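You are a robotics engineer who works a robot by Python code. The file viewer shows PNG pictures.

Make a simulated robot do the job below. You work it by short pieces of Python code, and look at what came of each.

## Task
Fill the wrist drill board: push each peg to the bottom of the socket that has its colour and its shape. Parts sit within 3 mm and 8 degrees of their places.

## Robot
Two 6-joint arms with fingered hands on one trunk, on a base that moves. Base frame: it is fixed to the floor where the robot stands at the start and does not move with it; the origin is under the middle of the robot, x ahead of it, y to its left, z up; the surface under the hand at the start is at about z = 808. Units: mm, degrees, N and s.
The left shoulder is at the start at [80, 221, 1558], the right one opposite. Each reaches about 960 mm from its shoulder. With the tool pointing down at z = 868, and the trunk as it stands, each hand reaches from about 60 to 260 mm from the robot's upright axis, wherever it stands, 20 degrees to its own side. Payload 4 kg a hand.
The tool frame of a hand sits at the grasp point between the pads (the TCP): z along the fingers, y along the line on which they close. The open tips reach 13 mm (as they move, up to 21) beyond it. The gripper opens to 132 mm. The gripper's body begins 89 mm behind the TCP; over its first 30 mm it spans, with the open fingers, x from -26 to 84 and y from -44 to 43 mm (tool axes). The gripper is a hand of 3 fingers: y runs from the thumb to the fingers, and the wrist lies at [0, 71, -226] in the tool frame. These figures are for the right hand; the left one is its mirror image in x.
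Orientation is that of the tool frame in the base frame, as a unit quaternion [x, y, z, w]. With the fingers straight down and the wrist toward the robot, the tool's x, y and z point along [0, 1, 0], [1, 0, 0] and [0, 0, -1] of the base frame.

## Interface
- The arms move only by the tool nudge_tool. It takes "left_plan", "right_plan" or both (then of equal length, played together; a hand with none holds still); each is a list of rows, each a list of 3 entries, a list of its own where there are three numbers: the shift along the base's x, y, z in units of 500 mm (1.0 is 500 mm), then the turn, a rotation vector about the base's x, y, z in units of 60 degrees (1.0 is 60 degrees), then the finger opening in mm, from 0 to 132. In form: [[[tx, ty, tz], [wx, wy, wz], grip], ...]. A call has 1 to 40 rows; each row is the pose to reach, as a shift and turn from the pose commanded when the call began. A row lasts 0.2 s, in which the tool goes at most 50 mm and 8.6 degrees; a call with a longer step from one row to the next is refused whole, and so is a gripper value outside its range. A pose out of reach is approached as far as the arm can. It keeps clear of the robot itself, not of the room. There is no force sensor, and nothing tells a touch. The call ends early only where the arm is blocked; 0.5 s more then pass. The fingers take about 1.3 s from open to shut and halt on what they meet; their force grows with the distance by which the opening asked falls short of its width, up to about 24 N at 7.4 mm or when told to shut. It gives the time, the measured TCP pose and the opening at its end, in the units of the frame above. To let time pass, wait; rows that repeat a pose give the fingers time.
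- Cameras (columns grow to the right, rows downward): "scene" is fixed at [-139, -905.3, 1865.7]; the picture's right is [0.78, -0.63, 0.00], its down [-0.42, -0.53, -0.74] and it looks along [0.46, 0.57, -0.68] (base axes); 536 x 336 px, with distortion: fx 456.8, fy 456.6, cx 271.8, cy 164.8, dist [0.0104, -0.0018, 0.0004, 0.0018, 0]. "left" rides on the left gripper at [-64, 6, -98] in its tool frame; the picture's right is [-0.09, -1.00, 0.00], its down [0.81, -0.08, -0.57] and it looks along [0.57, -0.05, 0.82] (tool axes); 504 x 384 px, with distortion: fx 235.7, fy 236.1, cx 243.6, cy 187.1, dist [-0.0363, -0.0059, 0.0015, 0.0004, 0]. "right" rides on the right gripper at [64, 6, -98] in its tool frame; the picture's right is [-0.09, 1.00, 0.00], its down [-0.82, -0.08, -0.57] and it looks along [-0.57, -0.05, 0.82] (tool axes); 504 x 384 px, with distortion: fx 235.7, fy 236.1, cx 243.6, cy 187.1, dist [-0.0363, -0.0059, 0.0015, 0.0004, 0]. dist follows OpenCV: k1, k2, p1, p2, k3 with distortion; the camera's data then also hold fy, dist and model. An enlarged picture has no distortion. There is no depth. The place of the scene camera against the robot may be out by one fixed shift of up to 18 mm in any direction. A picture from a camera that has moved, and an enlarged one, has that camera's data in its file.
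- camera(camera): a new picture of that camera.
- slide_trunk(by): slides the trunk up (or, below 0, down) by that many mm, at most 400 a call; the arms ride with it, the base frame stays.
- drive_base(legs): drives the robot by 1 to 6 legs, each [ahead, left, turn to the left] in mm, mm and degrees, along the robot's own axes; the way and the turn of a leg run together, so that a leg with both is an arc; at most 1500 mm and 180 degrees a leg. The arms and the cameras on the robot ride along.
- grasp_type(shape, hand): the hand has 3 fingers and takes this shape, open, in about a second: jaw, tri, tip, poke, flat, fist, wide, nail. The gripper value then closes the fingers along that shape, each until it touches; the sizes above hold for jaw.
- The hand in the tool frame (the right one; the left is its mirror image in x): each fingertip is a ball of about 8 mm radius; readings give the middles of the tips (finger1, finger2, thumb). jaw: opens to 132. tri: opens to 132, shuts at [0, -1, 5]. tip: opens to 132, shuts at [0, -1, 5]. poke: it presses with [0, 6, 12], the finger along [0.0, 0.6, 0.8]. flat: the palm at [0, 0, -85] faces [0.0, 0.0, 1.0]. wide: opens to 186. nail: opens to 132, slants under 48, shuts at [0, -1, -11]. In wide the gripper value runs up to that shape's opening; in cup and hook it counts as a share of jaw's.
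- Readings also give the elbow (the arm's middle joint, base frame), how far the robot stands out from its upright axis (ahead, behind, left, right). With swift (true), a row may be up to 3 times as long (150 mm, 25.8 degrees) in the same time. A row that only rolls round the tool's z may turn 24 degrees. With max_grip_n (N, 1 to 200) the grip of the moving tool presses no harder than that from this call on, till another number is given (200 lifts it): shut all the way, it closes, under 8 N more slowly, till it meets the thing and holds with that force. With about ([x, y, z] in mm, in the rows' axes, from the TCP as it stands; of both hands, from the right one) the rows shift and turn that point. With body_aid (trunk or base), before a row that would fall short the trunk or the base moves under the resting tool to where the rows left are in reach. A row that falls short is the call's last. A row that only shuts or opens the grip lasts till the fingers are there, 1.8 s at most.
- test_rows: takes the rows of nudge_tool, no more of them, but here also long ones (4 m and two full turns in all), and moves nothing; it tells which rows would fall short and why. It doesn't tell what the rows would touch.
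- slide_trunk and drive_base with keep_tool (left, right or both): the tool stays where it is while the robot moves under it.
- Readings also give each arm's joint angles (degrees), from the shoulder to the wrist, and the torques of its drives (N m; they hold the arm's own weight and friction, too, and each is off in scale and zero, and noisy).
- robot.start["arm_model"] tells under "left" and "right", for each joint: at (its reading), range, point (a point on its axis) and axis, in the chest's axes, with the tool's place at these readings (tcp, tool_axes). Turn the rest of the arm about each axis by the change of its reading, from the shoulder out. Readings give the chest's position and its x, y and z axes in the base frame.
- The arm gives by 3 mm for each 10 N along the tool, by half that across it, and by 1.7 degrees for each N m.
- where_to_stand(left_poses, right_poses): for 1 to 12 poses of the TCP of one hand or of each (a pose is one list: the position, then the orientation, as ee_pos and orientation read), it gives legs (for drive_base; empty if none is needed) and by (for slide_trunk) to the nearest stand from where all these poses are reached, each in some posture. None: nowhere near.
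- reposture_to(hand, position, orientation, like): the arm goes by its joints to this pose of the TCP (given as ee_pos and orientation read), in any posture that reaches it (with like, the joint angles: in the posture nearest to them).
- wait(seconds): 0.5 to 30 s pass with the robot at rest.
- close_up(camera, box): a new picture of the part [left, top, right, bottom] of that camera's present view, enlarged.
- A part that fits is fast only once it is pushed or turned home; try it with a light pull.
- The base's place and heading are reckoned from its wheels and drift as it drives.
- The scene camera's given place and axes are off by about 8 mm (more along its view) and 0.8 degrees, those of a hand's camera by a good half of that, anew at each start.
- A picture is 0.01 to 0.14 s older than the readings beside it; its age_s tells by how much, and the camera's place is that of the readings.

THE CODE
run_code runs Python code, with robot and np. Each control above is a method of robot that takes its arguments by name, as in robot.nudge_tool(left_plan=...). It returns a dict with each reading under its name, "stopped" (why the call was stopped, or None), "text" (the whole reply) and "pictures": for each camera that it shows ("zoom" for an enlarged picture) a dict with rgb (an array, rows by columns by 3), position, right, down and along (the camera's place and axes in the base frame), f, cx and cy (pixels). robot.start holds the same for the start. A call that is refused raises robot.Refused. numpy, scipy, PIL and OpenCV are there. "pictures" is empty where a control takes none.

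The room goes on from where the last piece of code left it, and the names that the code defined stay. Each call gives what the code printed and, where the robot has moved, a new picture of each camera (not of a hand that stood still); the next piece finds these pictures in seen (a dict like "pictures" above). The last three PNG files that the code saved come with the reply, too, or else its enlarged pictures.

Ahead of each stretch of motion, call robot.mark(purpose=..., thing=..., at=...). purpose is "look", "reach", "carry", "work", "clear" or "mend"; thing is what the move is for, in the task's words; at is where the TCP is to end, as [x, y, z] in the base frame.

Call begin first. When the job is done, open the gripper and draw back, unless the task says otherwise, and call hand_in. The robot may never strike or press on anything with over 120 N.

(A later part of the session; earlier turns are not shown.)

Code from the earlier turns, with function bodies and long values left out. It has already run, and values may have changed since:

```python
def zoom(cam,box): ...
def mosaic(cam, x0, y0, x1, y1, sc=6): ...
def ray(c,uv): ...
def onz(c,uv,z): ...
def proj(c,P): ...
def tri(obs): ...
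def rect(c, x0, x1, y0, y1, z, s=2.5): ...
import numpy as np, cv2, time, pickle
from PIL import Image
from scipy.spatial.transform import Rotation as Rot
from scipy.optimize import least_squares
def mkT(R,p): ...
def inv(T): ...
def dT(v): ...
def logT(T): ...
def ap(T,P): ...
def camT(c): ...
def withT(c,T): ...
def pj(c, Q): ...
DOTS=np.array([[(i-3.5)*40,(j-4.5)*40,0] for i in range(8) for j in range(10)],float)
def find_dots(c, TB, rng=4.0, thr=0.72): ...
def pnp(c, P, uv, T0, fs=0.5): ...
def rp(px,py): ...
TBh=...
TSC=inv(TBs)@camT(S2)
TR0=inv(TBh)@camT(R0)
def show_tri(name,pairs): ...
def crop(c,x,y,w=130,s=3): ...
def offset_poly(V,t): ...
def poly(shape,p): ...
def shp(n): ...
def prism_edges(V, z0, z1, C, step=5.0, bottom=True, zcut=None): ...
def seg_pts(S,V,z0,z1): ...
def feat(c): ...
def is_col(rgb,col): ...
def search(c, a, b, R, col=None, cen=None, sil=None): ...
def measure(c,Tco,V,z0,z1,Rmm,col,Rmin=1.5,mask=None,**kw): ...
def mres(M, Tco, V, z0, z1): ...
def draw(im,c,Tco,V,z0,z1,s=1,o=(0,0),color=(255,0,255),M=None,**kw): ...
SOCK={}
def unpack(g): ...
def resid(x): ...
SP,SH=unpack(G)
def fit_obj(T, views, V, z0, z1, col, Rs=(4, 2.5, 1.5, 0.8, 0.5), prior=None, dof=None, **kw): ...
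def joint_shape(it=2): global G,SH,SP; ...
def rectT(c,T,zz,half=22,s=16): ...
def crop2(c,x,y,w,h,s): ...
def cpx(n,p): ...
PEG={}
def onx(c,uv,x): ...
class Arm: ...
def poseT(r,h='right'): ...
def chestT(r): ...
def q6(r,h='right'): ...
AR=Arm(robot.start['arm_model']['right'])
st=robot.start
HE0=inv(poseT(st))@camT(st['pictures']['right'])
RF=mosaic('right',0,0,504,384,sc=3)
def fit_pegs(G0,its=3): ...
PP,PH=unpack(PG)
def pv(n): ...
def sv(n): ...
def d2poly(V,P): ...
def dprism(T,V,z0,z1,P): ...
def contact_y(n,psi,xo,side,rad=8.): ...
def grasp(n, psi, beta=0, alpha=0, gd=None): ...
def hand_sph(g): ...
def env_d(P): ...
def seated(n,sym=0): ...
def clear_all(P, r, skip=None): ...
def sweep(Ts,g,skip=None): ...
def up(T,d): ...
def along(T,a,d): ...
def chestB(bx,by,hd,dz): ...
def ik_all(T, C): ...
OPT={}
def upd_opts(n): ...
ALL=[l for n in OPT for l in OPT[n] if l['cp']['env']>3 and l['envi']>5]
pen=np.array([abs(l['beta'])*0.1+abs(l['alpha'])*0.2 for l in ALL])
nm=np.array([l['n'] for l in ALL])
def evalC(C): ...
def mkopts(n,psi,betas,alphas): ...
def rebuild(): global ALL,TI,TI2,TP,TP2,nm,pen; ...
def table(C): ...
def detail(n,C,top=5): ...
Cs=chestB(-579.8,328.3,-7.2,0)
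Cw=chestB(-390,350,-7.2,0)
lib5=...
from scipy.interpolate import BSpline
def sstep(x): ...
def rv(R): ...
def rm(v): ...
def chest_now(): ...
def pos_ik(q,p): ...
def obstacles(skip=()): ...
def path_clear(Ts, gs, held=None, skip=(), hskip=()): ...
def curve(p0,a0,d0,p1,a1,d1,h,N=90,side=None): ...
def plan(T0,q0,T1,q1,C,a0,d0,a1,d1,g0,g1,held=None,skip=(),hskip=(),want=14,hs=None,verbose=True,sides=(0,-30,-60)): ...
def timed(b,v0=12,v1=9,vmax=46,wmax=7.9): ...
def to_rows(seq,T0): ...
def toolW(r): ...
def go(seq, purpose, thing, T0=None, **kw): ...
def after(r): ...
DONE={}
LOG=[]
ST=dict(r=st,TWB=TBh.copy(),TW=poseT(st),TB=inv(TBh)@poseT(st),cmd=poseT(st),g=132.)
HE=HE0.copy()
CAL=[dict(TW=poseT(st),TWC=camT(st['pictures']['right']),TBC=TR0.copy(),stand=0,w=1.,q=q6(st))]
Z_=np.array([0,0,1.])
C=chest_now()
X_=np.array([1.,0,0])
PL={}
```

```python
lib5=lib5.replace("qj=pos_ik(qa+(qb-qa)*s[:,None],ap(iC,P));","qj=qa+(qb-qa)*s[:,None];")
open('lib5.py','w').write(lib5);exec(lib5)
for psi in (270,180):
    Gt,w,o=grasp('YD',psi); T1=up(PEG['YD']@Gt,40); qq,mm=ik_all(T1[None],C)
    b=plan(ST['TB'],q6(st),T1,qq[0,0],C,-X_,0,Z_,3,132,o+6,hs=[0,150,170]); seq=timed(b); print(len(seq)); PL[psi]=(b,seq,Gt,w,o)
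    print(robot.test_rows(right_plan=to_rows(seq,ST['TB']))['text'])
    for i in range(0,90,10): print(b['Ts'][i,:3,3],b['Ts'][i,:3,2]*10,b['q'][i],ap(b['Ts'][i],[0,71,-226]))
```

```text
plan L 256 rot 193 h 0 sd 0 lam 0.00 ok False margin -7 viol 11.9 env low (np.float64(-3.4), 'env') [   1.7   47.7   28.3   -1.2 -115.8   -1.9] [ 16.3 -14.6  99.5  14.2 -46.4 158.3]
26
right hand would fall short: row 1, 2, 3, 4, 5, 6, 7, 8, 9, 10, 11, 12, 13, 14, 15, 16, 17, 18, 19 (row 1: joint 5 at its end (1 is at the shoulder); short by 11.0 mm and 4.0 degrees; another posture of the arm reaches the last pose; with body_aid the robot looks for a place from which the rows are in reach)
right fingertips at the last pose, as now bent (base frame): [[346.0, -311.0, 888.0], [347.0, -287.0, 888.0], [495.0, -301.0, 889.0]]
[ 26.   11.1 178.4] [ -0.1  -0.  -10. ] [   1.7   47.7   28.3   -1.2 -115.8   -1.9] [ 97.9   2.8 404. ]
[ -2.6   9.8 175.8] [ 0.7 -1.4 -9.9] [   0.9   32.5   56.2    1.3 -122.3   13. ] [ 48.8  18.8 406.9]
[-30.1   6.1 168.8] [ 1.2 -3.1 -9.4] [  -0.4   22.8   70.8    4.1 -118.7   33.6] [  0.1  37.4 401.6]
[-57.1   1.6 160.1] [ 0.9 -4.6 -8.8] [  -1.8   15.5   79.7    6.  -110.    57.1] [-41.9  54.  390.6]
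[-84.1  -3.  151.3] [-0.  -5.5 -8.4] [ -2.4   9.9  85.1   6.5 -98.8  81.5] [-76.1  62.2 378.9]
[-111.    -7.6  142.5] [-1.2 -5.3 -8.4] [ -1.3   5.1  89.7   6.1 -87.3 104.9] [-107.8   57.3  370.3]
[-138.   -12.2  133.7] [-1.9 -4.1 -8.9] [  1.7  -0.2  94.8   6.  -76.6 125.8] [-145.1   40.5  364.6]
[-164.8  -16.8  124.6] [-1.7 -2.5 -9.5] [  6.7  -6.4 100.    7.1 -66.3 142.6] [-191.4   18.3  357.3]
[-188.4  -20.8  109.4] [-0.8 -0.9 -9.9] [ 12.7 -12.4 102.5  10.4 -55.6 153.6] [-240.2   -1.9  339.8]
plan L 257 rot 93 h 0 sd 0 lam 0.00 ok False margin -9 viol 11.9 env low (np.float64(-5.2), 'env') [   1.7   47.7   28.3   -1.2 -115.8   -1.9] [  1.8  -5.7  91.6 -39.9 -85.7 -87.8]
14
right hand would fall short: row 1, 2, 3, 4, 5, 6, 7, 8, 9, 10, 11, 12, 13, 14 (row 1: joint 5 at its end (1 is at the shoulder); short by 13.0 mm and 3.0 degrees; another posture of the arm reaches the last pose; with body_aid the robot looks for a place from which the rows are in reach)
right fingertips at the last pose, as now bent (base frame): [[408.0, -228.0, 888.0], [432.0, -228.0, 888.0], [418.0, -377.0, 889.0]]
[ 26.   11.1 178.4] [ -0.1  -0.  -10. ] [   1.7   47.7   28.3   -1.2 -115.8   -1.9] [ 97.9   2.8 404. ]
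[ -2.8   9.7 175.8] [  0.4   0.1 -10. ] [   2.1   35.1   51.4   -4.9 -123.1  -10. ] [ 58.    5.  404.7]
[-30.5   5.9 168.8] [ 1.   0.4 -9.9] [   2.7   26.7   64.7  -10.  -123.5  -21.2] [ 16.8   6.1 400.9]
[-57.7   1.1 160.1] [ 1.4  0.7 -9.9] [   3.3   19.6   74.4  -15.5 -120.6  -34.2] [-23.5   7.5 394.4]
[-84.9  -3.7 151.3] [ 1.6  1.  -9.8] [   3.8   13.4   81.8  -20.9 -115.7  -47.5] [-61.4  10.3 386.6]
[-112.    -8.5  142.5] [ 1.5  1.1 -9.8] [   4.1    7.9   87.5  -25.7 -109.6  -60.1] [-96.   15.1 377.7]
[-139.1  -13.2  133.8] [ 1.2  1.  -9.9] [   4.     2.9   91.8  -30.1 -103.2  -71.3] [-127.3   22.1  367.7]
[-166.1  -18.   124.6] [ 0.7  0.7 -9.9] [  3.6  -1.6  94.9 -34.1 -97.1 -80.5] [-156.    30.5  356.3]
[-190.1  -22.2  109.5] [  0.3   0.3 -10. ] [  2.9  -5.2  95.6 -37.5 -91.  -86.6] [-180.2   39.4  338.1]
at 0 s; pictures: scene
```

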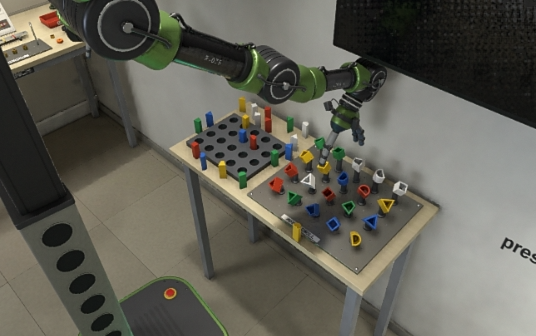

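```python
lib6=r'''
from scipy.interpolate import CubicSpline
from scipy.sparse import lil_matrix
def caps(skip=()):
    A=[];B=[];r=[]
    for k,T,V,z0,z1 in obstacles(skip):
        c=V.mean(0); rr=np.linalg.norm(V-c,axis=1).max()
        if k[0]=='s': A.append(ap(T,[*c,-16]));B.append(ap(T,[*c,-16])-[0,0,60]);r.append(rr+3)
        else: A.append(ap(T,[*c,z1-7]));B.append(ap(T,[*c,-10]));r.append(rr)
    return np.array(A),np.array(B),np.array(r)
def capd(P,cp):
    A,B,r=cp; E=B-A; EE=(E*E).sum(1); t=(P@E.T-(A*E).sum(1)); d2=(P*P).sum(-1)[...,None]-2*P@A.T+(A*A).sum(1)
    tc=np.clip(t/EE,0,1); return (np.sqrt(np.maximum(d2-2*tc*t+tc*tc*EE,1e-6))-r).min(-1)
def plan(T0,q0,T1,q1,C,a0,d0,a1,d1,g0,g1,held=None,skip=(),hskip=(),want=18,K=22,verbose=True,lift=30,mwant=7):
    iC=inv(C); Ta=along(T0,a0,d0); Tb=along(T1,a1,d1)
    qa=AR.ik(iC@Ta,q0)[0][0]; qb=AR.ik(iC@Tb,q1)[0][0]; s=np.linspace(0,1,K)
    Q=qa+(qb-qa)*s[:,None]; R,p,_,_=AR.fk(Q); Tq=np.tile(np.eye(4),(K,1,1)); Tq[:,:3,:3]=R; Tq[:,:3,3]=p
    pl=ap(iC,Ta[:3,3]+(Tb[:3,3]-Ta[:3,3])*s[:,None]+np.sin(np.pi*s)[:,None]*[-15,0,lift]); Tq[:,:3,3]=pl
    Q2,e=AR.ik(Tq,Q,clip=True); Q[1:-1]=Q2[1:-1]
    gs=g0+(g1-g0)*sstep(s*1.3); S=np.stack([hand_sph(g) for g in gs])
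    if held is not None:
        V=pv(held[0]);c=V.mean(0);rr=np.linalg.norm(V-c,axis=1).max()
        S=np.concatenate([S,np.tile(np.c_[ap(held[1],[[*c,z] for z in (7,20,34)]),[rr]*3],(K,1,1))],1)
    cp=caps(skip)
    def geo(Q):
        R,p,_,_=AR.fk(Q); R=C[:3,:3]@R; p=ap(C,p); P=np.einsum('nij,nkj->nki',R,S[...,:3])+p[:,None]
        return R,p,np.minimum(env_d(P),capd(P,cp))-S[...,3]
    R,p,d=geo(Q); Ls=np.linalg.norm(Tb[:3,3]-Ta[:3,3])+20
    need=np.minimum(want,np.minimum(d[0][None]+0.35*Ls*s[:,None],d[-1][None]+0.35*Ls*(1-s[:,None])))
    off=np.array([0,0,8,0,0,0]); ma=AR.margin(qa)-off;mb=AR.margin(qb)-off
    mneed=np.minimum(mwant,np.minimum(ma+40*s[:,None],mb+40*(1-s[:,None])))
    st_=Ls/(K-1)
    def f(x):
        Q[1:-1]=x.reshape(-1,6); R,p,d=geo(Q); dp=np.diff(p,axis=0); w=np.degrees(rv(R[1:]@R[:-1].transpose(0,2,1))); dq=np.diff(Q,axis=0)
        v=np.c_[dp,2.2*w,0.7*dq]; acc=np.zeros((K,12)); acc[1:-1]=np.diff(v,axis=0)*1.6
        if d0>0: acc[0,:3]=(dp[0]-a0*st_*0.7)*1.2; acc[0,3:6]=2.2*w[0]*1.0
        if d1>0: acc[-1,:3]=(dp[-1]+a1*st_*0.7)*1.2; acc[-1,3:6]=2.2*w[-1]*1.0
        return np.c_[np.r_[v,np.zeros((1,12))],acc,4*np.maximum(need-d,0),8*np.maximum(mneed-(AR.margin(Q)-off),0)].ravel()
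    nr=len(f(Q[1:-1].ravel().copy()))//K; sp=lil_matrix((K*nr,(K-2)*6),dtype=int)
    for i in range(K): sp[i*nr:(i+1)*nr,max(i-2,0)*6:min(i+1,K-2)*6]=1
    from scipy.optimize._numdiff import approx_derivative,group_columns
    sp=sp.tocsc(); gr=np.array([(i%3)*6+j for i in range(K-2) for j in range(6)]); x=Q[1:-1].ravel().copy(); lam=1.; fx=f(x)
    for it in range(70):
        J=approx_derivative(f,x,method='2-point',abs_step=1e-3,f0=fx,sparsity=(sp,gr)); H=(J.T@J).toarray(); gq=J.T@fx
        for _ in range(8):
            dx=-np.linalg.solve(H+lam*np.eye(len(x)),gq); f2=f(x+dx)
            if f2@f2<fx@fx: break
            lam=lam*5+1
        else: break
        gain=1-(f2@f2)/(fx@fx); x=x+dx; fx=f2; lam/=4
        if gain<1e-4: break
    f(x); u=np.linspace(0,1,85); q=CubicSpline(s,Q)(u); R,p,_,_=AR.fk(q); Ts=np.tile(np.eye(4),(len(u),1,1)); Ts[:,:3,:3]=R;Ts[:,:3,3]=p;Ts=C@Ts
    g=g0+(g1-g0)*sstep(u*1.3)
    if d0>0:
        pre=np.array([along(T0,a0,x) for x in np.linspace(0,d0,9)[:-1]]); Ts=np.r_[pre,Ts]; q=np.r_[AR.ik(iC@pre,qa)[0],q]; g=np.r_[[g0]*8,g]
    if d1>0:
        po=np.array([along(T1,a1,x) for x in np.linspace(d1,0,6)[1:]]); Ts=np.r_[Ts,po]; q=np.r_[q,AR.ik(iC@po,qb)[0]]; g=np.r_[g,[g1]*5]
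    reach=np.abs(logT(inv(Ts[-1])@T1)).max(); Ts[-1]=T1
    t=np.r_[0,np.cumsum(np.linalg.norm(np.diff(Ts[:,:3,3],axis=0),axis=1)+1e-3)]
    ang=np.degrees(np.linalg.norm(rv(Ts[1:,:3,:3]@Ts[:-1,:3,:3].transpose(0,2,1)),axis=1)).sum()
    cl=path_clear(Ts,g,held,skip,hskip); i0=(8 if d0>0 else 0)+4; i1=len(Ts)-(5 if d1>0 else 0)-4
    low=sorted((round(float(d[i0:i1].min()),1),k,int(d[i0:i1].argmin()+i0)) for k,d in cl.items())[:3]
    ends=sorted((round(float(min(d[:i0].min(),d[i1:].min())),1),k) for k,d in cl.items())[:3]
    b=dict(Ts=Ts,gs=g,q=q,t=t,L=t[-1],rot=ang,mg=(AR.margin(q)-off).min(),low=low,ends=ends,reach=reach)
    if verbose: print('plan L %.0f (direct %.0f) rot %.0f (direct %.0f) margin %.0f minJ6 %.0f reach %.1f low %s ends %s'%(b['L'],np.linalg.norm(T1[:3,3]-T0[:3,3]),ang,np.degrees(np.linalg.norm(rv(T1[:3,:3]@T0[:3,:3].T))),b['mg'],np.abs(q[:,4]).min(),reach,low,ends),'q1',q[-1])
    return b
'''
open('lib6.py','w').write(lib6);exec(lib6)
for psi in (270,180):
    t=time.time()
    Gt,w,o=grasp('YD',psi); T1=up(PEG['YD']@Gt,40); qq,mm=ik_all(T1[None],C)
    b=plan(ST['TB'],q6(st),T1,qq[0,0],C,-X_,0,Z_,3,132,o+6,lift=10); seq=timed(b); print(len(seq),time.time()-t); PL[psi]=(b,seq,Gt,w,o)
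    print(robot.test_rows(right_plan=to_rows(seq,ST['TB']))['text'])
    for i in range(0,90,10): print(b['Ts'][i,:3,3],b['Ts'][i,:3,2]*10,b['q'][i],ap(b['Ts'][i],[0,71,-226]))
```

```text
plan L 254 (direct 242) rot 182 (direct 179) margin -1 minJ6 46 reach 0.0 low [(-7.7, 'env', 4), (25.8, 'pYD', 80), (33.0, 'sBtrap', 61)] ends [(-12.9, 'env'), (21.3, 'pYD'), (50.0, 'sBD')] q1 [ 16.3 -14.6  99.5  14.2 -46.4 158.3]
24 1.378659725189209
every row is in reach
right fingertips at the last pose, as now bent (base frame): [[346.0, -311.0, 888.0], [347.0, -287.0, 888.0], [495.0, -301.0, 889.0]]
[ 26.   11.1 178.4] [ -0.1  -0.  -10. ] [   1.7   47.7   28.3   -1.2 -115.8   -1.9] [ 97.9   2.8 404. ]
[ 10.3   5.4 154.7] [ -0.5  -0.5 -10. ] [   4.    47.6   24.    10.7 -110.9   21.1] [ 82.8 -19.7 378.9]
[ -9.2   0.1 136. ] [-1.1 -0.6 -9.9] [   6.6   42.2   30.7   21.5 -108.1   42.5] [ 57.8 -42.6 359.1]
[-35.8  -4.3 125.2] [-1.4 -0.5 -9.9] [   9.5   31.7   47.7   30.3 -105.7   63.2] [ 13.9 -61.7 349.6]
[-65.7  -8.  117.8] [-1.4 -0.3 -9.9] [ 12.4  21.2  63.7  35.4 -98.8  81.8] [-42.5 -71.3 344.9]
[-96.8 -11.4 111.7] [-1.3 -0.1 -9.9] [ 14.8  11.3  76.9  36.5 -88.4  98.6] [-102.7  -70.1  341.1]
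[-128.3  -14.8  106.1] [-1.   0.  -9.9] [ 16.5   2.2  87.3  33.9 -76.  114.8] [-160.9  -59.   336.5]
[-159.4  -18.1  100.3] [ -0.6   0.1 -10. ] [ 17.2  -6.1  95.1  27.9 -62.9 132. ] [-212.9  -40.6  330. ]
[-187.2  -21.1   92.7] [ -0.2   0.1 -10. ] [ 16.9 -12.9  99.6  18.4 -50.8 151.1] [-254.4  -19.7  319.9]
plan L 262 (direct 244) rot 90 (direct 89) margin -1 minJ6 86 reach 0.0 low [(-8.6, 'env', 4), (21.4, 'sRsq', 42), (26.0, 'sBtrap', 60)] ends [(-12.9, 'env'), (21.3, 'pYD'), (50.0, 'sBD')] q1 [  1.8  -5.8  91.6 -39.9 -85.7 -87.8]
13 1.3146514892578125
every row is in reach
right fingertips at the last pose, as now bent (base frame): [[408.0, -228.0, 888.0], [432.0, -228.0, 888.0], [418.0, -377.0, 889.0]]
[ 26.   11.1 178.4] [ -0.1  -0.  -10. ] [   1.7   47.7   28.3   -1.2 -115.8   -1.9] [ 97.9   2.8 404. ]
[ 10.    3.  152.8] [ -0.3   0.3 -10. ] [   1.8   47.8   23.2   -8.6 -110.9  -15.7] [ 86.3   2.9 377.1]
[ -8.4  -4.3 130.8] [ -0.5   0.6 -10. ] [   1.8   44.7   25.   -15.7 -108.   -28.5] [ 70.3   5.5 354. ]
[-31.3 -10.3 114.5] [ -0.7   0.6 -10. ] [   1.7   37.2   35.9  -22.4 -108.1  -41.2] [ 45.8  11.2 337.5]
[-59.9 -14.2 105.5] [ -0.7   0.6 -10. ] [   1.3   28.1   50.1  -28.4 -108.   -52.9] [ 10.6  19.7 329.1]
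[-92.4 -16.8 101.4] [ -0.7   0.4 -10. ] [   1.    19.2   63.4  -33.1 -106.1  -63.2] [-32.6  29.2 326. ]
[-125.9  -19.1   98.8] [ -0.5   0.2 -10. ] [   0.9   10.8   74.8  -36.6 -101.9  -72.2] [-79.8  37.3 324.2]
[-159.   -21.1   96.2] [ -0.3   0.1 -10. ] [  1.    3.   84.1 -38.7 -96.  -80.1] [-128.3   43.3  322.1]
[-188.5  -22.9   91.8] [ -0.1   0.  -10. ] [  1.5  -3.9  90.8 -39.7 -89.  -86.4] [-173.2   46.5  317.8]
at 0 s; pictures: scene
```

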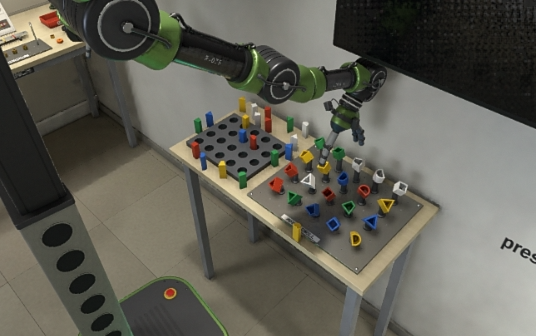

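```python
lib7=r'''
def states(Cs,names,keep=45,mmin=4):
    out={n:[] for n in names}
    for si,C in enumerate(Cs):
        q,mp,mi=evalC(C)
        for i,l in enumerate(ALL):
            if l['n'] not in out: continue
            for a in (0,1):
                for b in (0,1):
                    m=min(mp[i,a],mi[i,b])
                    if m<mmin: continue
                    blk=[k for d in (l['cp'],l['ci']) for k,v in d.items() if v<6 and k!='env']
                    if any(k[0]=='s' and l['ci'][k]<3 for k in blk): continue
                    qp,qi=q[0,i,a],q[2,i,b]
                    c=dist1(l['Tp'][None],qp[None],l['Ti'][None],qi[None])[0,0]+45*pen[i]+12*max(0,10-m)+10*max(0,12-min(l['cp']['env'],l['envi']))+(150 if a!=b else 0)
                    out[l['n']].append(dict(l=l,st=si,qp=qp,qi=qi,c=c,m=m,need=[k[1:] for k in blk if k[0]=='p'],forb=[k[1:] for k in blk if k[0]=='i']))
    for n in out:
        L=[]
        for si in range(len(Cs)):
            seen={}
            for s in sorted([s for s in out[n] if s['st']==si],key=lambda s:s['c']):
                key=(s['l']['psi'],s['l']['sym'],s['qp'][4]>0,s['qi'][4]>0); seen[key]=seen.get(key,0)+1
                if seen[key]<=2 and sum(x['st']==si for x in L)<keep//2: L.append(s)
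        out[n]=L
    return out
def dist1(Ta,qa,Tb,qb):
    dp=np.linalg.norm(Ta[:,None,:3,3]-Tb[None,:,:3,3],axis=-1); tr=np.einsum('aij,bij->ab',Ta[:,:3,:3],Tb[:,:3,:3])
    return dp+1.5*np.degrees(np.arccos(np.clip((tr-1)/2,-1,1)))+1.5*np.linalg.norm(qa[:,None,3:]-qb[None,:,3:],axis=-1)
def order(SS,T0,q0,gone,first=None,iters=6000,seed=0,init=None,stc=150):
    names=list(SS); bit={n:1<<i for i,n in enumerate(PEG)}; A={}
    for n in names:
        L=SS[n]; A[n]=dict(Tp=np.array([s['l']['Tp'] for s in L]),Ti=np.array([s['l']['Ti'] for s in L]),qp=np.array([s['qp'] for s in L]),qi=np.array([s['qi'] for s in L]),c=np.array([s['c'] for s in L]),st=np.array([s['st'] for s in L]),
            need=np.array([sum(bit[k] for k in set(s['need'])) for s in L]),forb=np.array([sum(bit[k] for k in set(s['forb'])) for s in L]))
    D={(a,b):dist1(A[a]['Ti'],A[a]['qi'],A[b]['Tp'],A[b]['qp'])+np.where(A[a]['st'][:,None]>A[b]['st'][None],3000,stc*(A[a]['st'][:,None]<A[b]['st'][None])) for a in names for b in names if a!=b}
    D0={n:dist1(T0[None],q0[None],A[n]['Tp'],A[n]['qp'])[0]+stc*(A[n]['st']>0) for n in names}; g0=sum(bit[k] for k in gone)
    def ev(o,back=False):
        g=g0;bp=[]
        for i,n in enumerate(o):
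            a=A[n]
            if i==0: v=D0[n]
            else:
                M=v[:,None]+D[o[i-1],n]; v=M.min(0)
                if back: bp.append(M.argmin(0))
            v=v+a['c']+3000*(((a['need']&~g)!=0)|((a['forb']&g)!=0)); g|=bit[n]
        if not back: return v.min()
        k=[v.argmin()]
        for b in bp[::-1]: k.append(b[k[-1]])
        return [SS[n][j] for n,j in zip(o,k[::-1])]
    rg=np.random.default_rng(seed); o=list(init) if init else sorted(names,key=lambda n:(n!=first,A[n]['st'].min(),PEG[n][0,3])); c=ev(o); best=(c,o); lo=1 if first else 0
    for it in range(iters if len(o)-lo>1 else 0):
        o2=list(o); i,j=rg.integers(lo,len(o),2)
        if rg.random()<.6: o2.insert(j,o2.pop(i))
        else: o2[i],o2[j]=o2[j],o2[i]
        c2=ev(o2)
        if c2<c or rg.random()<np.exp((c-c2)/(80*(1-it/iters)+3)): o,c=o2,c2
        if c<best[0]: best=(c,o)
    return best[0],ev(best[1],True)
def show_order(P):
    for s in P: l=s['l']; print(l['n'],'st',s['st'],'psi',l['psi'],'b',l['beta'],'a',l['alpha'],'sym',l['sym'],'m %.0f'%s['m'],s['qp'].round().astype(int),s['qi'].round().astype(int),'env %.0f %.0f'%(l['cp']['env'],l['envi']),s['need'],s['forb'])
'''
open('lib7.py','w').write(lib7);exec(lib7)
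t=time.time()
SS=states([chest_now(),chestB(-390,350,-7.2,0),chestB(-390,350,-7.2,-40)],list(PEG));print({n:len(v) for n,v in SS.items()},time.time()-t)
c,ORD=order(SS,ST['TB'],q6(st),[],first='YD',iters=20000);print(c,time.time()-t);show_order(ORD)
```

```text
{'Ytri': 12, 'Wsq': 40, 'Rtrap': 8, 'Wtrap': 20, 'Rtri': 44, 'Gtri': 21, 'WD': 12, 'Wtri': 44, 'Btrap': 42, 'Gsq': 66, 'GD': 8, 'Ytrap': 5, 'BD': 66, 'Rsq': 66, 'Gtrap': 10, 'Btri': 42, 'Ysq': 44, 'Bsq': 66, 'RD': 42, 'YD': 38} 2.7830469608306885
26656.131912981673 18.65411639213562
YD st 0 psi 180 b 0 a 0 sym 0 m 27 [  2  -4  83 -40 -80 -83] [  44   17   53   13  -67 -100] env 32 25 [] []
Rsq st 0 psi 270 b 10 a -7 sym 0 m 10 [ -60   30   37  -38  -62 -108] [   2   -6   83  -33  -18 -143] env 14 60 [] []
Bsq st 0 psi 270 b 0 a 0 sym 270 m 20 [ -40   33   30  -31  -29 -134] [ 30  -8  83  -3 -39 -96] env 17 39 [] []
BD st 0 psi 270 b 0 a 0 sym 0 m 25 [-58  15  59 -41 -82 -75] [ -3  16  66 -43 -64 -78] env 21 80 [] []
Wsq st 1 psi 180 b -10 a 0 sym 0 m 14 [-50  31  33 -46 -49 -83] [  39   24   55   19  -56 -158] env 21 72 [] []
Rtri st 1 psi 330 b 0 a 0 sym 0 m 9 [ -42   13   62  -25  -41 -140] [ -85  -31   88  -77  -64 -121] env 17 34 [] []
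Ytrap st 1 psi 270 b 20 a -7 sym 0 m 6 [ -78  -17   94  -37  -59 -143] [ -21   -7   95   -3 -103   20] env 14 68 [] []
Ysq st 1 psi 180 b -10 a 0 sym 0 m 12 [-56  37  22 -32 -87 -29] [-24 -15  93 -63 -77 -54] env 15 71 [] []
Rtrap st 1 psi 270 b -10 a 0 sym 0 m 8 [-47  39  18 -48 -62 -56] [-39 -11  92  -6 -95  77] env 33 47 ['Wsq'] []
RD st 1 psi 0 b 10 a 0 sym 0 m 4 [-38  -6  85  32 -49 111] [  46    8   69   56 -105   38] env 15 71 ['Bsq'] []
Btrap st 1 psi 270 b 0 a 0 sym 0 m 12 [-13   9  69  36 -94  64] [ 36 -36 104 -18 -39 -69] env 17 39 [] []
GD st 1 psi 180 b 0 a 0 sym 0 m 7 [-59 -27 101 -42 -69 -91] [ -22   18   66    6 -102   75] env 22 13 [] []
Wtrap st 1 psi 90 b 0 a 0 sym 0 m 8 [-35  40  18  41 -72  60] [  1   6  82 -39 -77 -97] env 5 9 ['Rtrap', 'Rtri', 'Ysq'] []
WD st 1 psi 180 b -15 a 0 sym 0 m 13 [-33  31  32 -39 -83 -35] [ 33  40  23  54 -89  83] env 8 18 [] []
Wtri st 1 psi 330 b 0 a 0 sym 0 m 27 [-15   9  68  41 -68  96] [ 11 -32 104  50 -48  57] env 21 61 [] []
Btri st 1 psi 330 b 0 a 0 sym 120 m 8 [-56  23  47  39 -48 112] [  53   21   53    1 -102  -74] env 17 51 [] []
Gtri st 1 psi 210 b -10 a -7 sym 0 m 6 [-36  32  32 -31 -82 -38] [-66 -35  90 -48 -94  27] env 18 42 [] []
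Gtrap st 1 psi 270 b -10 a -7 sym 0 m 9 [-73  33  31 -22 -91 -18] [ 60  -5  78  69 -72 114] env 14 54 [] []
Gsq st 1 psi 0 b 0 a 0 sym 0 m 25 [-16  -9  88  40 -66 102] [  0   5  85  26 -85  87] env 17 13 [] []
Ytri st 2 psi 330 b 10 a 0 sym 0 m 13 [-47  35  34  37 -40 107] [ 54  20  55  70 -98  73] env 8 67 [] []
at 0 s; pictures: none, as the robot has not moved
```

```python
b,seq,Gt,w,o=PL[270]
r=go(seq,'reach','yellow D peg')
print(r['text'])
c=r['pictures']['right']; print(logT(inv(HE0)@inv(poseT(r))@camT(c)))
```

```text
t 6.2 lag(tool) [ 0.7  2.7 -1.3 -0.1  0.3 -0.2] open 31.4 q [ 16.3 -14.8  99.9  13.6 -46.9 158.5] chest z 1557.2
clock: 6.2
left_ee_pos: [349.0, 697.8, 1023.8]
left_orientation: [0.707, 0.707, -0.002, 0.001]
left_opening: 132.0
left_shape: jaw
left_fingertips: [[-11.8, 74.1, 4.8], [12.0, 73.2, 4.0], [0.0, -74.9, 4.3]]
left_joint angles: [54.7, 33.8, 0.0, 59.9, -35.3, -114.9, -63.8]
left_joint torques: [0.91, 20.56, 0.68, 4.94, -0.27, -0.03, 0.1]
left_elbow: [217.7, 417.6, 1268.0]
right_ee_pos: [419.9, -300.1, 893.4]
right_orientation: [-0.703, 0.711, -0.002, -0.001]
right_opening: 31.4
right_shape: jaw
right_fingertips: [[11.6, 22.7, 4.5], [-11.8, 23.1, 4.6], [-0.1, -24.9, 3.9]]
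right_joint angles: [16.3, -14.8, 0.0, 99.9, 13.6, -46.9, 158.5]
right_joint torques: [0.98, 6.86, -1.79, 8.85, 0.11, 0.19, -0.26]
right_elbow: [22.6, -203.7, 1183.1]
right joints allow a turn about the tool's z of: [0.0, -120.0]
trunk travel left (down, up): [-810.0, 30.0]
robot x, y, heading: [0.1, -2.2, 0.1]
stands out: [486.0, 290.0, 753.0, 388.0]
chest position: [2.9, 1.4, 1557.2]
chest axes: [[1.0, 0.0, -0.0016], [0.0, 1.0, -0.0012], [0.0016, 0.0012, 1.0]]
Traceback (most recent call last):
  File "code28", line 4, in <module>
    c=r['pictures']['right']; print(logT(inv(HE0)@inv(poseT(r))@camT(c)))
      ~~~~~~~~~~~~~^^^^^^^^^
KeyError: 'right'
at 6 s; pictures: scene, right
```

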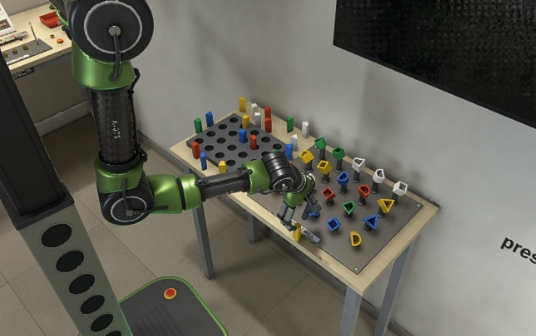

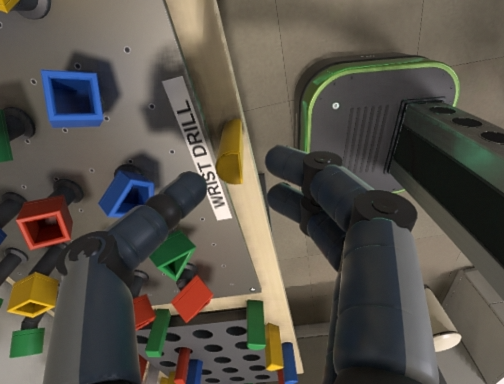

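```python
lib8=r'''
def finger_sph(g): return hand_sph(g)[:30]
def occl(C,P,obs,sph=None,infl=0.8):
    # True where P (board frame) is seen from C
    vis=np.ones(len(P),bool); D=P-C; L=np.linalg.norm(D,axis=1); U=D/L[:,None]
    for k,T,V,z0,z1 in obs:
        c=ap(T,[0,0,(z0+z1)/2])-C; t=U@c; nr=(np.linalg.norm(c-U*t[:,None],axis=1)<42)&(t<L+45)
        if not nr.any(): continue
        iT=inv(T); o=ap(iT,C); d=U[nr]@iT[:3,:3].T; E=np.roll(V,-1,0)-V; N=np.c_[E[:,1],-E[:,0],0*E[:,0]]; N/=np.linalg.norm(N,axis=1,keepdims=True)
        b=np.r_[(N[:,:2]*V).sum(1),z1,-z0]+infl; N=np.r_[N,[[0,0,1],[0,0,-1]]]; den=d@N.T; num=b-N@o; tt=num/np.where(np.abs(den)<1e-9,1e-9,den)
        ti=np.where(den<0,tt,-1e9).max(1); to=np.where(den>=0,tt,1e9).min(1); vis[np.where(nr)[0][(ti<to)&(ti<L[nr]-0.5)&(to>0)]]=False
    if sph is not None:
        for s in sph:
            c=s[:3]-C; t=U@c; vis&=~((np.linalg.norm(c-U*t[:,None],axis=1)<s[3])&(t<L+3))
    return vis
def model(k):
    n=k[1:]
    return (SOCK[n],sv(n),-SH,0) if k[0]=='s' else (DONE[n] if n in DONE else PEG[n],pv(n),0,PH)
def meas_obj(c,TBC,k,T,R,obs,sph,**kw):
    _,V,z0,z1=model(k); others=[o for o in obs if o[0][1:]!=k[1:] or (o[0][0]=='s')!=(k[0]=='s')]
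    if k[0]=='p' and k[1:] in RACK and np.linalg.norm(T[:3,3]-PEG[k[1:]][:3,3])<10: kw=dict(kw,bottom=False,zcut=24)
    return measure(c,inv(TBC)@T,V,z0,z1,R,k[1],mask=lambda P:occl(TBC[:3,3],ap(T,P),others,sph),**kw)
RACK=('Ysq','Bsq','RD')
def fsph(TBC,g=None):
    S=finger_sph(ST['r']['right_opening'] if g is None else g); return np.c_[ap(TBC@inv(HE),S[:,:3]),S[:,3]+0.5]
def loc_cam(c,T0,skip=(),Rs=(4,2.5,1.2,0.7),extra=(),ps=(6,1.5),verbose=True,maxd=330,use_dots=True):
    T=T0.copy(); obs=obstacles(skip); H,W=c['rgb'].shape[:2]
    for R in Rs:
        sph=fsph(T); Ms=[]
        for k,To,V,z0,z1 in obs:
            Q=ap(inv(T)@To,[0,0,(z0+z1)/2])
            if Q[2]<30 or np.linalg.norm(Q)>maxd: continue
            u=pj(c,Q)
            if u[0]<-60 or u[1]<-60 or u[0]>W+60 or u[1]>H+60: continue
            M=meas_obj(c,T,k,To,R,obs+list(extra),sph,step=8)
            if M is not None: Ms.append((M,To,V,z0,z1,(0.6 if k[1]=='W' else 1)*min(1,200/np.linalg.norm(Q))*(0.3 if k[1:] in RACK and k[0]=='p' else 1),k))
        D=find_dots(withT(c,T),np.eye(4),max(1.5*R,1.5),0.75) if use_dots else []
        if D:
            P=DOTS[[d[0] for d in D]];uv=np.array([d[1] for d in D]); kk=occl(T[:3,3],P,obs+list(extra),sph,2.5); P=P[kk];uv=uv[kk]
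        else: P=np.zeros((0,3));uv=np.zeros((0,2))
        piv=dT([0,0,150,0,0,0])
        def f(v):
            T2=T@piv@dT(v)@inv(piv); iT=inv(T2); o=[w*M['w']*mres(M,iT@To,V,z0,z1) for M,To,V,z0,z1,w,k in Ms]
            if len(P): Q=ap(iT,P); o.append(3*((pj(c,Q)-uv)*Q[:,2:]/c['f']).ravel())
            o.append(0.2*logT(inv(T0)@T2)/np.repeat(ps,3)); return np.concatenate(o)
        r=least_squares(f,np.zeros(6),loss='cauchy',f_scale=max(0.15,R/4)); T=T@piv@dT(r.x)@inv(piv)
    if verbose: print('loc: dots',len(P),'objs',len(Ms),'n',len(r.fun),'med %.2f'%np.median(np.abs(r.fun)),'in %.2f'%(np.abs(r.fun)<.3).mean(),'d(tool)',logT(inv(T0@inv(HE))@T@inv(HE)))
    return T
def shot(cam,P,TBC,sc=4,margin=12):
    # enlarged picture that holds the board points P
    W,H,f,cx,cy=(504,384,235.7,243.6,187.1) if cam=='right' else (536,336,456.8,271.8,164.8)
    u=pj(dict(f=f,cx=cx,cy=cy),ap(inv(TBC),P)); lo=u.min(0)-margin;hi=u.max(0)+margin; m=(lo+hi)/2
    w=min(max(hi[0]-lo[0],(hi[1]-lo[1])*W/H,W/sc),W);h=w*H/W; x=np.clip(m[0]-w/2,0,W-w);y=np.clip(m[1]-h/2,0,H-h)
    return zoom(cam,[x,y,x+w,y+h])
def corners(T,V,z0,z1): return ap(T,np.r_[np.c_[V,np.full(len(V),z0)],np.c_[V,np.full(len(V),z1)]])
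def full(sc=2):
    W,H=504,384; f=235.7*sc; cx=(243.6+.5)*sc-.5;cy=(187.1+.5)*sc-.5; out=np.zeros((H*sc,W*sc,3),np.uint8); tw=W//sc+16;th=int(tw*H/W)
    for y in np.linspace(0,H-th,sc):
        for x in np.linspace(0,W-tw,sc):
            z=zoom('right',[x,y,x+tw,y+th]); s=f/z['f']; M=np.array([[s,0,cx-s*z['cx']],[0,s,cy-s*z['cy']]])
            im=cv2.warpAffine(z['rgb'],M,(W*sc,H*sc),flags=cv2.INTER_LINEAR); m=np.zeros(z['rgb'].shape[:2],np.uint8); m[2:-2,2:-2]=255
            m=cv2.warpAffine(m,M,(W*sc,H*sc))==255; out[m]=im[m]
    d=dict(z); d.update(rgb=out,f=f,cx=cx,cy=cy); return d
def overlay(c,TBC,items,s=1,sph=None,gam=0.75):
    im=cv2.resize(np.clip(255*(c['rgb']/255.)**gam,0,255).astype(np.uint8),None,fx=s,fy=s,interpolation=cv2.INTER_CUBIC)
    for it in items:
        k,T,V,z0,z1=it[:5]; draw(im,c,inv(TBC)@T,V,z0,z1,s=s,color=(255,0,255) if k[0]=='s' else (0,0,0) if k[1]=='W' else (255,255,255),M=it[5] if len(it)>5 else None)
    if sph is not None:
        for p in sph:
            Q=ap(inv(TBC),p[:3])
            if Q[2]>25: u=pj(c,Q); cv2.circle(im,(int(u[0]*s),int(u[1]*s)),int(p[3]*c['f']/Q[2]*s),(0,255,0),1)
    return im
'''
open('lib8.py','w').write(lib8);exec(lib8)
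np.set_printoptions(precision=2)
F=full(2)
print(logT(inv(HE0)@inv(ST['TW'])@camT(F)))
T0=ST['TB']@HE
TBC=loc_cam(F,T0,Rs=(8,6,4,2.5,1.2,.7))
Image.fromarray(overlay(F,TBC,obstacles(),1.4,fsph(TBC))).save('a.png')
```

```text
[-2.42  0.55  0.58 -0.12  0.02  0.01]
loc: dots 16 objs 6 n 170 med 0.11 in 0.86 d(tool) [10.37  6.52  0.77  0.38 -0.18  0.02]
at 6 s; pictures: a.png
```

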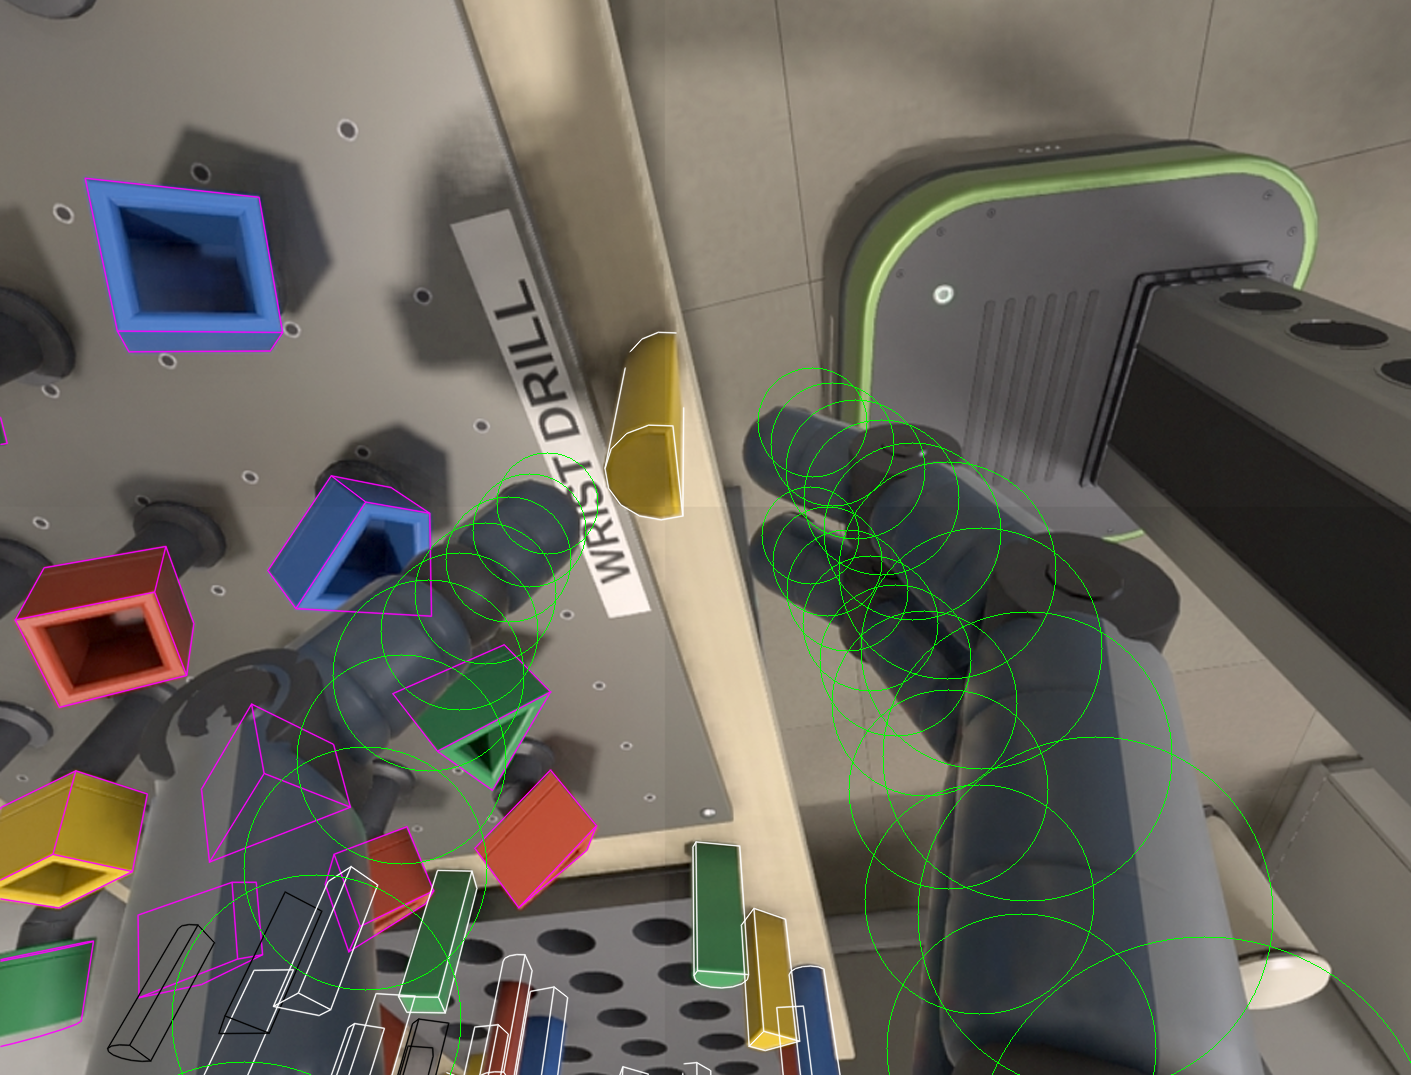

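```python
lib9=r'''
HEN=mkT(HE0[:3,:3],[64,6,-98.])
def addcal(c,TBC,w=1.):
    CAL.append(dict(TW=ST['TW'].copy(),TWC=camT(c),TBC=TBC.copy(),stand=ST.get('stand',0),w=w,q=q6(ST['r']),cmd=ST['cmd'].copy(),g=ST['r']['right_opening'],t=ST['r']['clock']))
def calib(key='TW',setit=True,verbose=True):
    global HE
    ns=max(c['stand'] for c in CAL)+1; W0=[]
    for s in range(ns):
        c=[c for c in CAL if c['stand']==s][0]; W0.append(c['TW']@HE@inv(c['TBC']))
    def un(x): return mkT(dT(x[:6])[:3,:3]@HEN[:3,:3],HEN[:3,3]+x[:3]),[W0[s]@dT(x[6+6*s:12+6*s]) for s in range(ns)]
    def f(x):
        H,W=un(x); o=[]
        for c in CAL:
            Tw=c[key]@inv(HEN) if key=='TWC' else c[key]
            o.append(c['w']*logT(inv(Tw)@W[c['stand']]@c['TBC']@inv(H))/[.6,.6,.6,.15,.15,.15])
        o.append(x[:6]/[4,4,4,.5,.5,.5])
        for w in W: o.append(np.r_[np.degrees(w[:2,2])/0.15,(w[2,3]-808)/2])
        return np.concatenate(o)
    r=least_squares(f,np.zeros(6+6*ns),loss='soft_l1',f_scale=2); H,W=un(r.x)
    res=r.fun[:6*len(CAL)].reshape(-1,6)*[.6,.6,.6,.15,.15,.15]
    if verbose: print(key,'HE',r.x[:6],'TWB',logT(W[-1]),'rms',np.sqrt((res**2).mean(0)))
    if setit: HE=H; ST['TWB']=W[-1]
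    return res
'''
open('lib9.py','w').write(lib9);exec(lib9)
addcal(F,TBC)
print(calib('TWC',False));print(calib('TW'))
ST['TB']=TBC@inv(HE)
zz=zoom('right',[170,105,330,227])
im=overlay(zz,TBC,[('pYD',*model('pYD'))],2.5,[np.r_[ap(ST['TB'],p),8] for p in ST['r']['right_fingertips']])
Image.fromarray(im).save('a.png')
print('tool vs target',logT(inv(up(PEG['YD']@Gt,40))@ST['TB']))
sc=shot('scene',ap(ST['TB'],[[0,0,60],[0,0,-230],[60,60,-100],[-60,-60,-100]]),TSC,6)
Image.fromarray(overlay(sc,TSC,[],2,np.c_[ap(ST['TB'],hand_sph(31.4)[:,:3]),hand_sph(31.4)[:,3]][[0,3,5,7,9,10,13,15,17,19,20,23,25,27,29,30,31,32,33,34,35,36,37,38]])).save('b.png')
```

```text
TWC HE [ 5.49  4.99 -0.12  0.18 -0.02  0.03] TWB [ 617.75 -247.68  807.97    0.     -0.01    7.2 ] rms [0.05 0.05 0.03 0.01 0.01 0.01]
[[ 0.05  0.05  0.02  0.01 -0.   -0.01]
 [ 0.05  0.05 -0.03  0.02 -0.01  0.02]]
TW HE [ 5.36  4.48  0.65  0.18 -0.08  0.04] TWB [ 616.54 -248.16  808.16   -0.04   -0.01    7.19] rms [0.05 0.04 0.03 0.01 0.03 0.01]
[[ 0.05  0.04  0.04  0.01  0.01 -0.01]
 [ 0.05  0.04 -0.02  0.01 -0.03  0.02]]
tool vs target [ 5.97  5.75 -0.19  0.08  0.17 -0.21]
at 6 s; pictures: a.png, b.png
```

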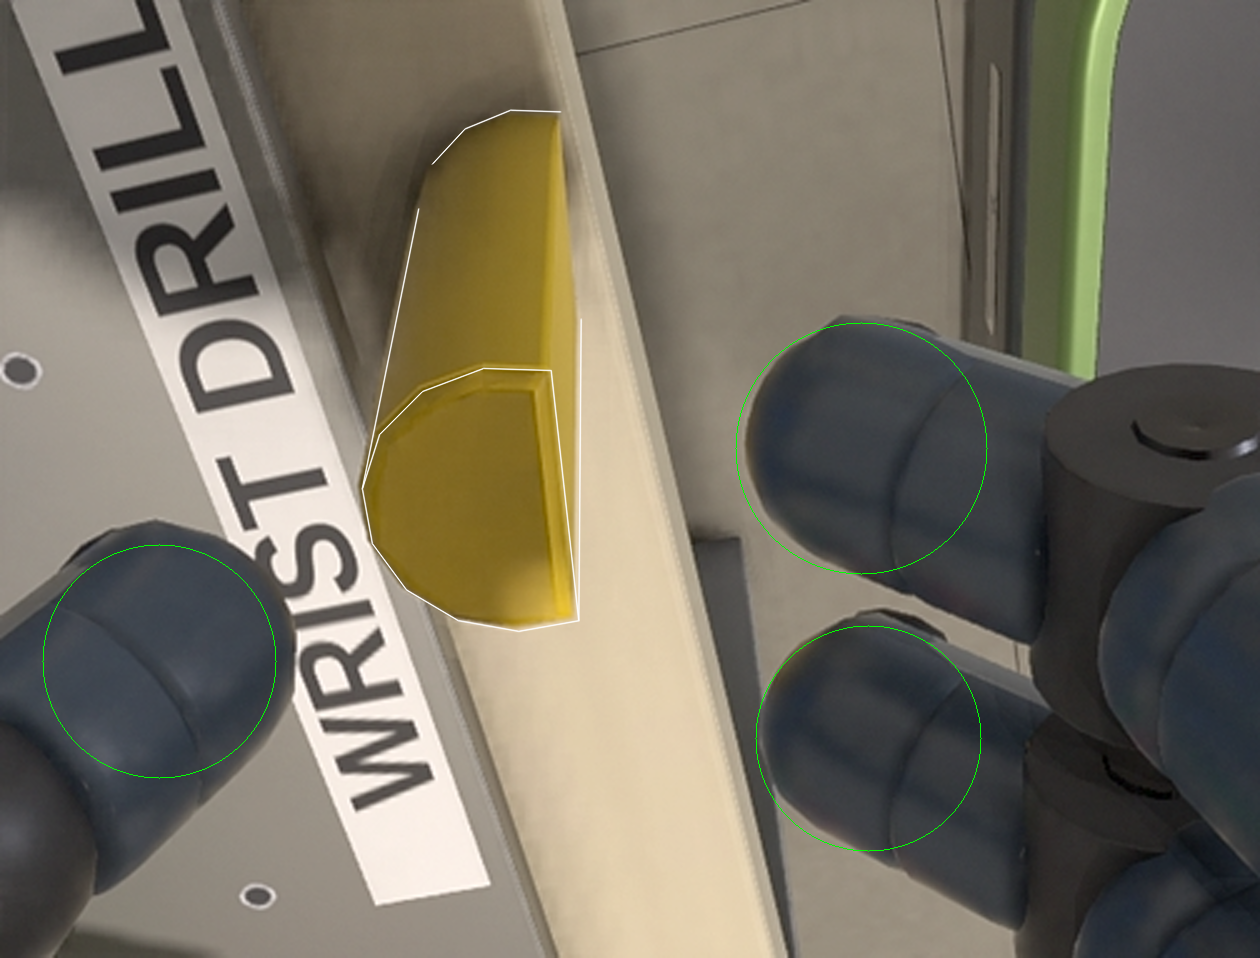

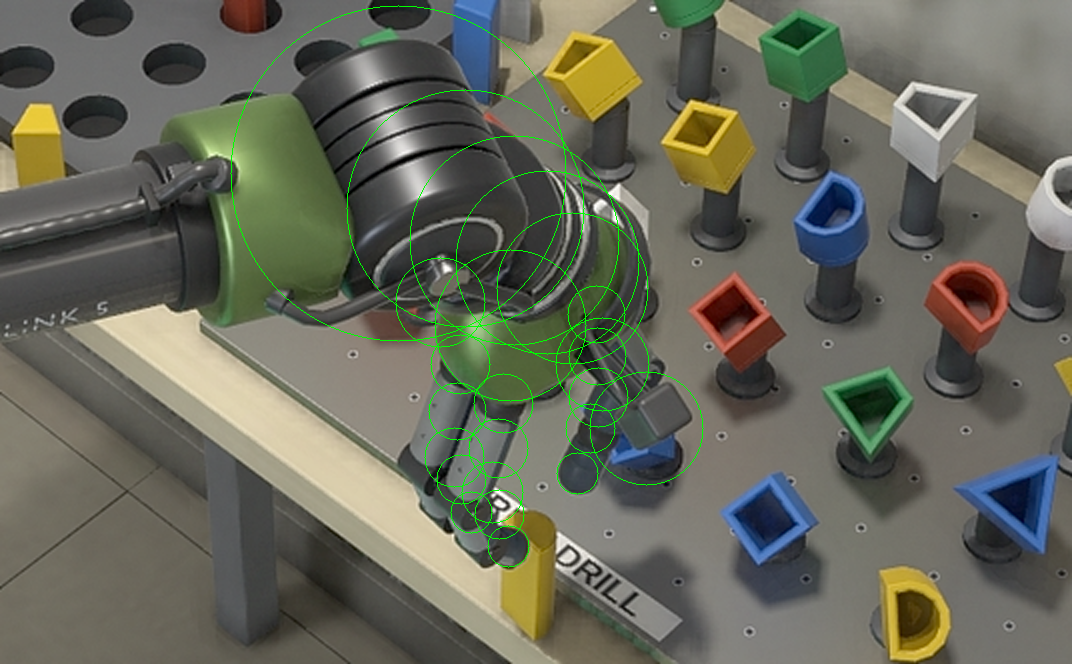

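```python
def onx_tool(c,uv,x): 
    return onx(withT(c,HE),uv,x)
print('g=31 finger DIP',onx_tool(zz,np.array((1195,425))/2.5,20.5),'PIP',onx_tool(F,np.array((1088,570))/1.4,23),'PIP outer',onx_tool(F,np.array((1180,595))/1.4,22))
print('finger2 DIP',onx_tool(zz,np.array((1138,775))/2.5,-3.5))
print('thumb IP',onx_tool(F,np.array((228,702))/1.4,11),'outer',onx_tool(F,np.array((139,745))/1.4,10),'mid',onx_tool(F,np.array((465,590))/1.4,0))
print('prox finger',onx_tool(F,np.array([(1090,800),(1100,1040)])/1.4,12),'prox thumb',onx_tool(F,np.array([(235,900),(235,1050)])/1.4,0))
print('g=132 DIP',onx_tool(RF,(1226,478),20.5),'PIP',onx_tool(RF,(1298,645),23),'thumb',onx_tool(RF,(165,780),11))
```

```text
g=31 finger DIP [ 20.5   38.27 -11.6 ] PIP [ 23.    47.69 -44.64] PIP outer [ 22.    55.02 -48.14]
finger2 DIP [ -3.5   37.29 -11.24]
thumb IP [ 11.   -50.74 -44.13] outer [ 10.   -59.28 -48.99] mid [  0.   -33.19 -12.52]
prox finger [[ 12.    41.65 -63.09]
 [ 12.    33.76 -80.59]] prox thumb [[  0.   -44.77 -62.38]
 [  0.   -36.96 -75.81]]
g=132 DIP [ 20.5   69.13 -17.37] PIP [ 23.    56.22 -50.51] thumb [ 11.   -57.75 -47.56]
at 6 s; pictures: none, as the robot has not moved
```

```python
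lib10=r'''
def hand_sph(g):
    o=[];h=g/2+8.2; G=[0,16,31,132]; dy=np.interp(g,G,[26,32,38,69]);dz=np.interp(g,G,[-8,-10,-11.5,-17]);py=np.interp(g,G,[46,47.5,49.5,57]);pz=np.interp(g,G,[-42,-43,-44.5,-49])
    for x,sg in ((12,1),(-12,1),(0,-1)):
        tip=np.array([x,sg*h,4.7]);d=np.array([x,sg*(dy-(2 if sg<0 else 0)),dz]);p=np.array([x,sg*py,pz]);ba=np.array([x*1.1,sg*31,-88.]);e=1 if sg<0 else 0
        o+=[[*tip,8.5+e],[*(tip+d)/2,9+e],[*d,10+e],[*(d+(p-d)/3),10+e],[*(d+(p-d)*2/3),11+e],[*p,13]]
        for t in (.25,.5,.75,1): o.append([*(p+(ba-p)*t),12+e])
    o+=[[0,-16,-112,31],[0,16,-112,31],[0,-2,-135,36],[0,15,-158,40],[0,40,-190,44],[0,71,-226,60],[72,10,-104,22],[42,6,-118,18],[-32,25,-105,18]]
    return np.array(o)
def fit_peg(n,T,views,dof=None,prior=None,Rs=(2,1.2,.7,.5),sig=None,verbose=True,skip=()):
    # views: list of (picture, TBC, weight); T peg in board frame
    obs=obstacles(skip); idx=np.arange(6) if dof is None else np.array(dof); piv=dT([0,0,30,0,0,0]); T0=T.copy(); V=pv(n)
    sph=fsph(ST['TB']@HE)
    def fl(v):
        x=np.zeros(6);x[idx]=v;return piv@dT(x)@inv(piv)
    for R in Rs:
        Ms=[meas_obj(c,t,'p'+n,T,R,obs,sph,step=4) for c,t,w in views]
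        def f(v):
            T2=T@fl(v); o=[w*M['w']*mres(M,inv(t)@T2,V,0,PH) for M,(c,t,w) in zip(Ms,views) if M is not None]
            o.append(0.12*logT(inv(T0@piv)@T2@piv)/(np.array([3,3,3,4,4,6.]) if sig is None else sig)); return np.concatenate(o)
        r=least_squares(f,np.zeros(len(idx)),loss='cauchy',f_scale=max(0.12,R/4)); T=T@fl(r.x)
    sd=0.15*np.sqrt(np.diag(np.linalg.inv(r.jac.T@r.jac)))
    if verbose: print('peg',n,'n',[0 if M is None else len(M['w']) for M in Ms],'med %.2f'%np.median(np.abs(r.fun)),'moved',logT(inv(T0@piv)@T@piv),'sd',sd)
    return T,Ms
'''
open('lib10.py','w').write(lib10);exec(lib10)
sc6=shot('scene',corners(*model('pYD')),TSC,6)
for H in (58.5,59,59.5,60):
    PH=H; T,Ms=fit_peg('YD',PEG['YD'],[(zz,TBC,1),(sc6,TSC,.7)])
PH=59.2
T,Ms=fit_peg('YD',PEG['YD'],[(zz,TBC,1),(sc6,TSC,.7)],dof=[0,1,5])
a=overlay(zz,TBC,[('pYD',T,pv('YD'),0,PH,Ms[0])],3)[80:820,350:800];b_=overlay(sc6,TSC,[('pYD',T,pv('YD'),0,PH,Ms[1])],4)[300:1040,800:1350]
Image.fromarray(np.hstack([a,b_])).save('a.png')
```

```text
peg YD n [45, 53] med 0.05 moved [-0.5   0.58 -0.17 -0.01 -0.36  0.14] sd [0.14 0.09 0.29 0.12 0.2  0.39]
peg YD n [45, 54] med 0.06 moved [-0.53  0.59 -0.69 -0.   -0.31  0.16] sd [0.14 0.09 0.28 0.13 0.22 0.38]
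peg YD n [45, 54] med 0.04 moved [-0.51  0.58 -1.    0.04 -0.16  0.13] sd [0.14 0.09 0.26 0.12 0.19 0.37]
peg YD n [45, 54] med 0.04 moved [-0.51  0.58 -1.29  0.14  0.07  0.07] sd [0.14 0.08 0.26 0.11 0.2  0.35]
peg YD n [45, 53] med 0.06 moved [-0.23  0.44  0.    0.    0.   -0.4 ] sd [0.07 0.05 0.27]
at 6 s; pictures: a.png
```

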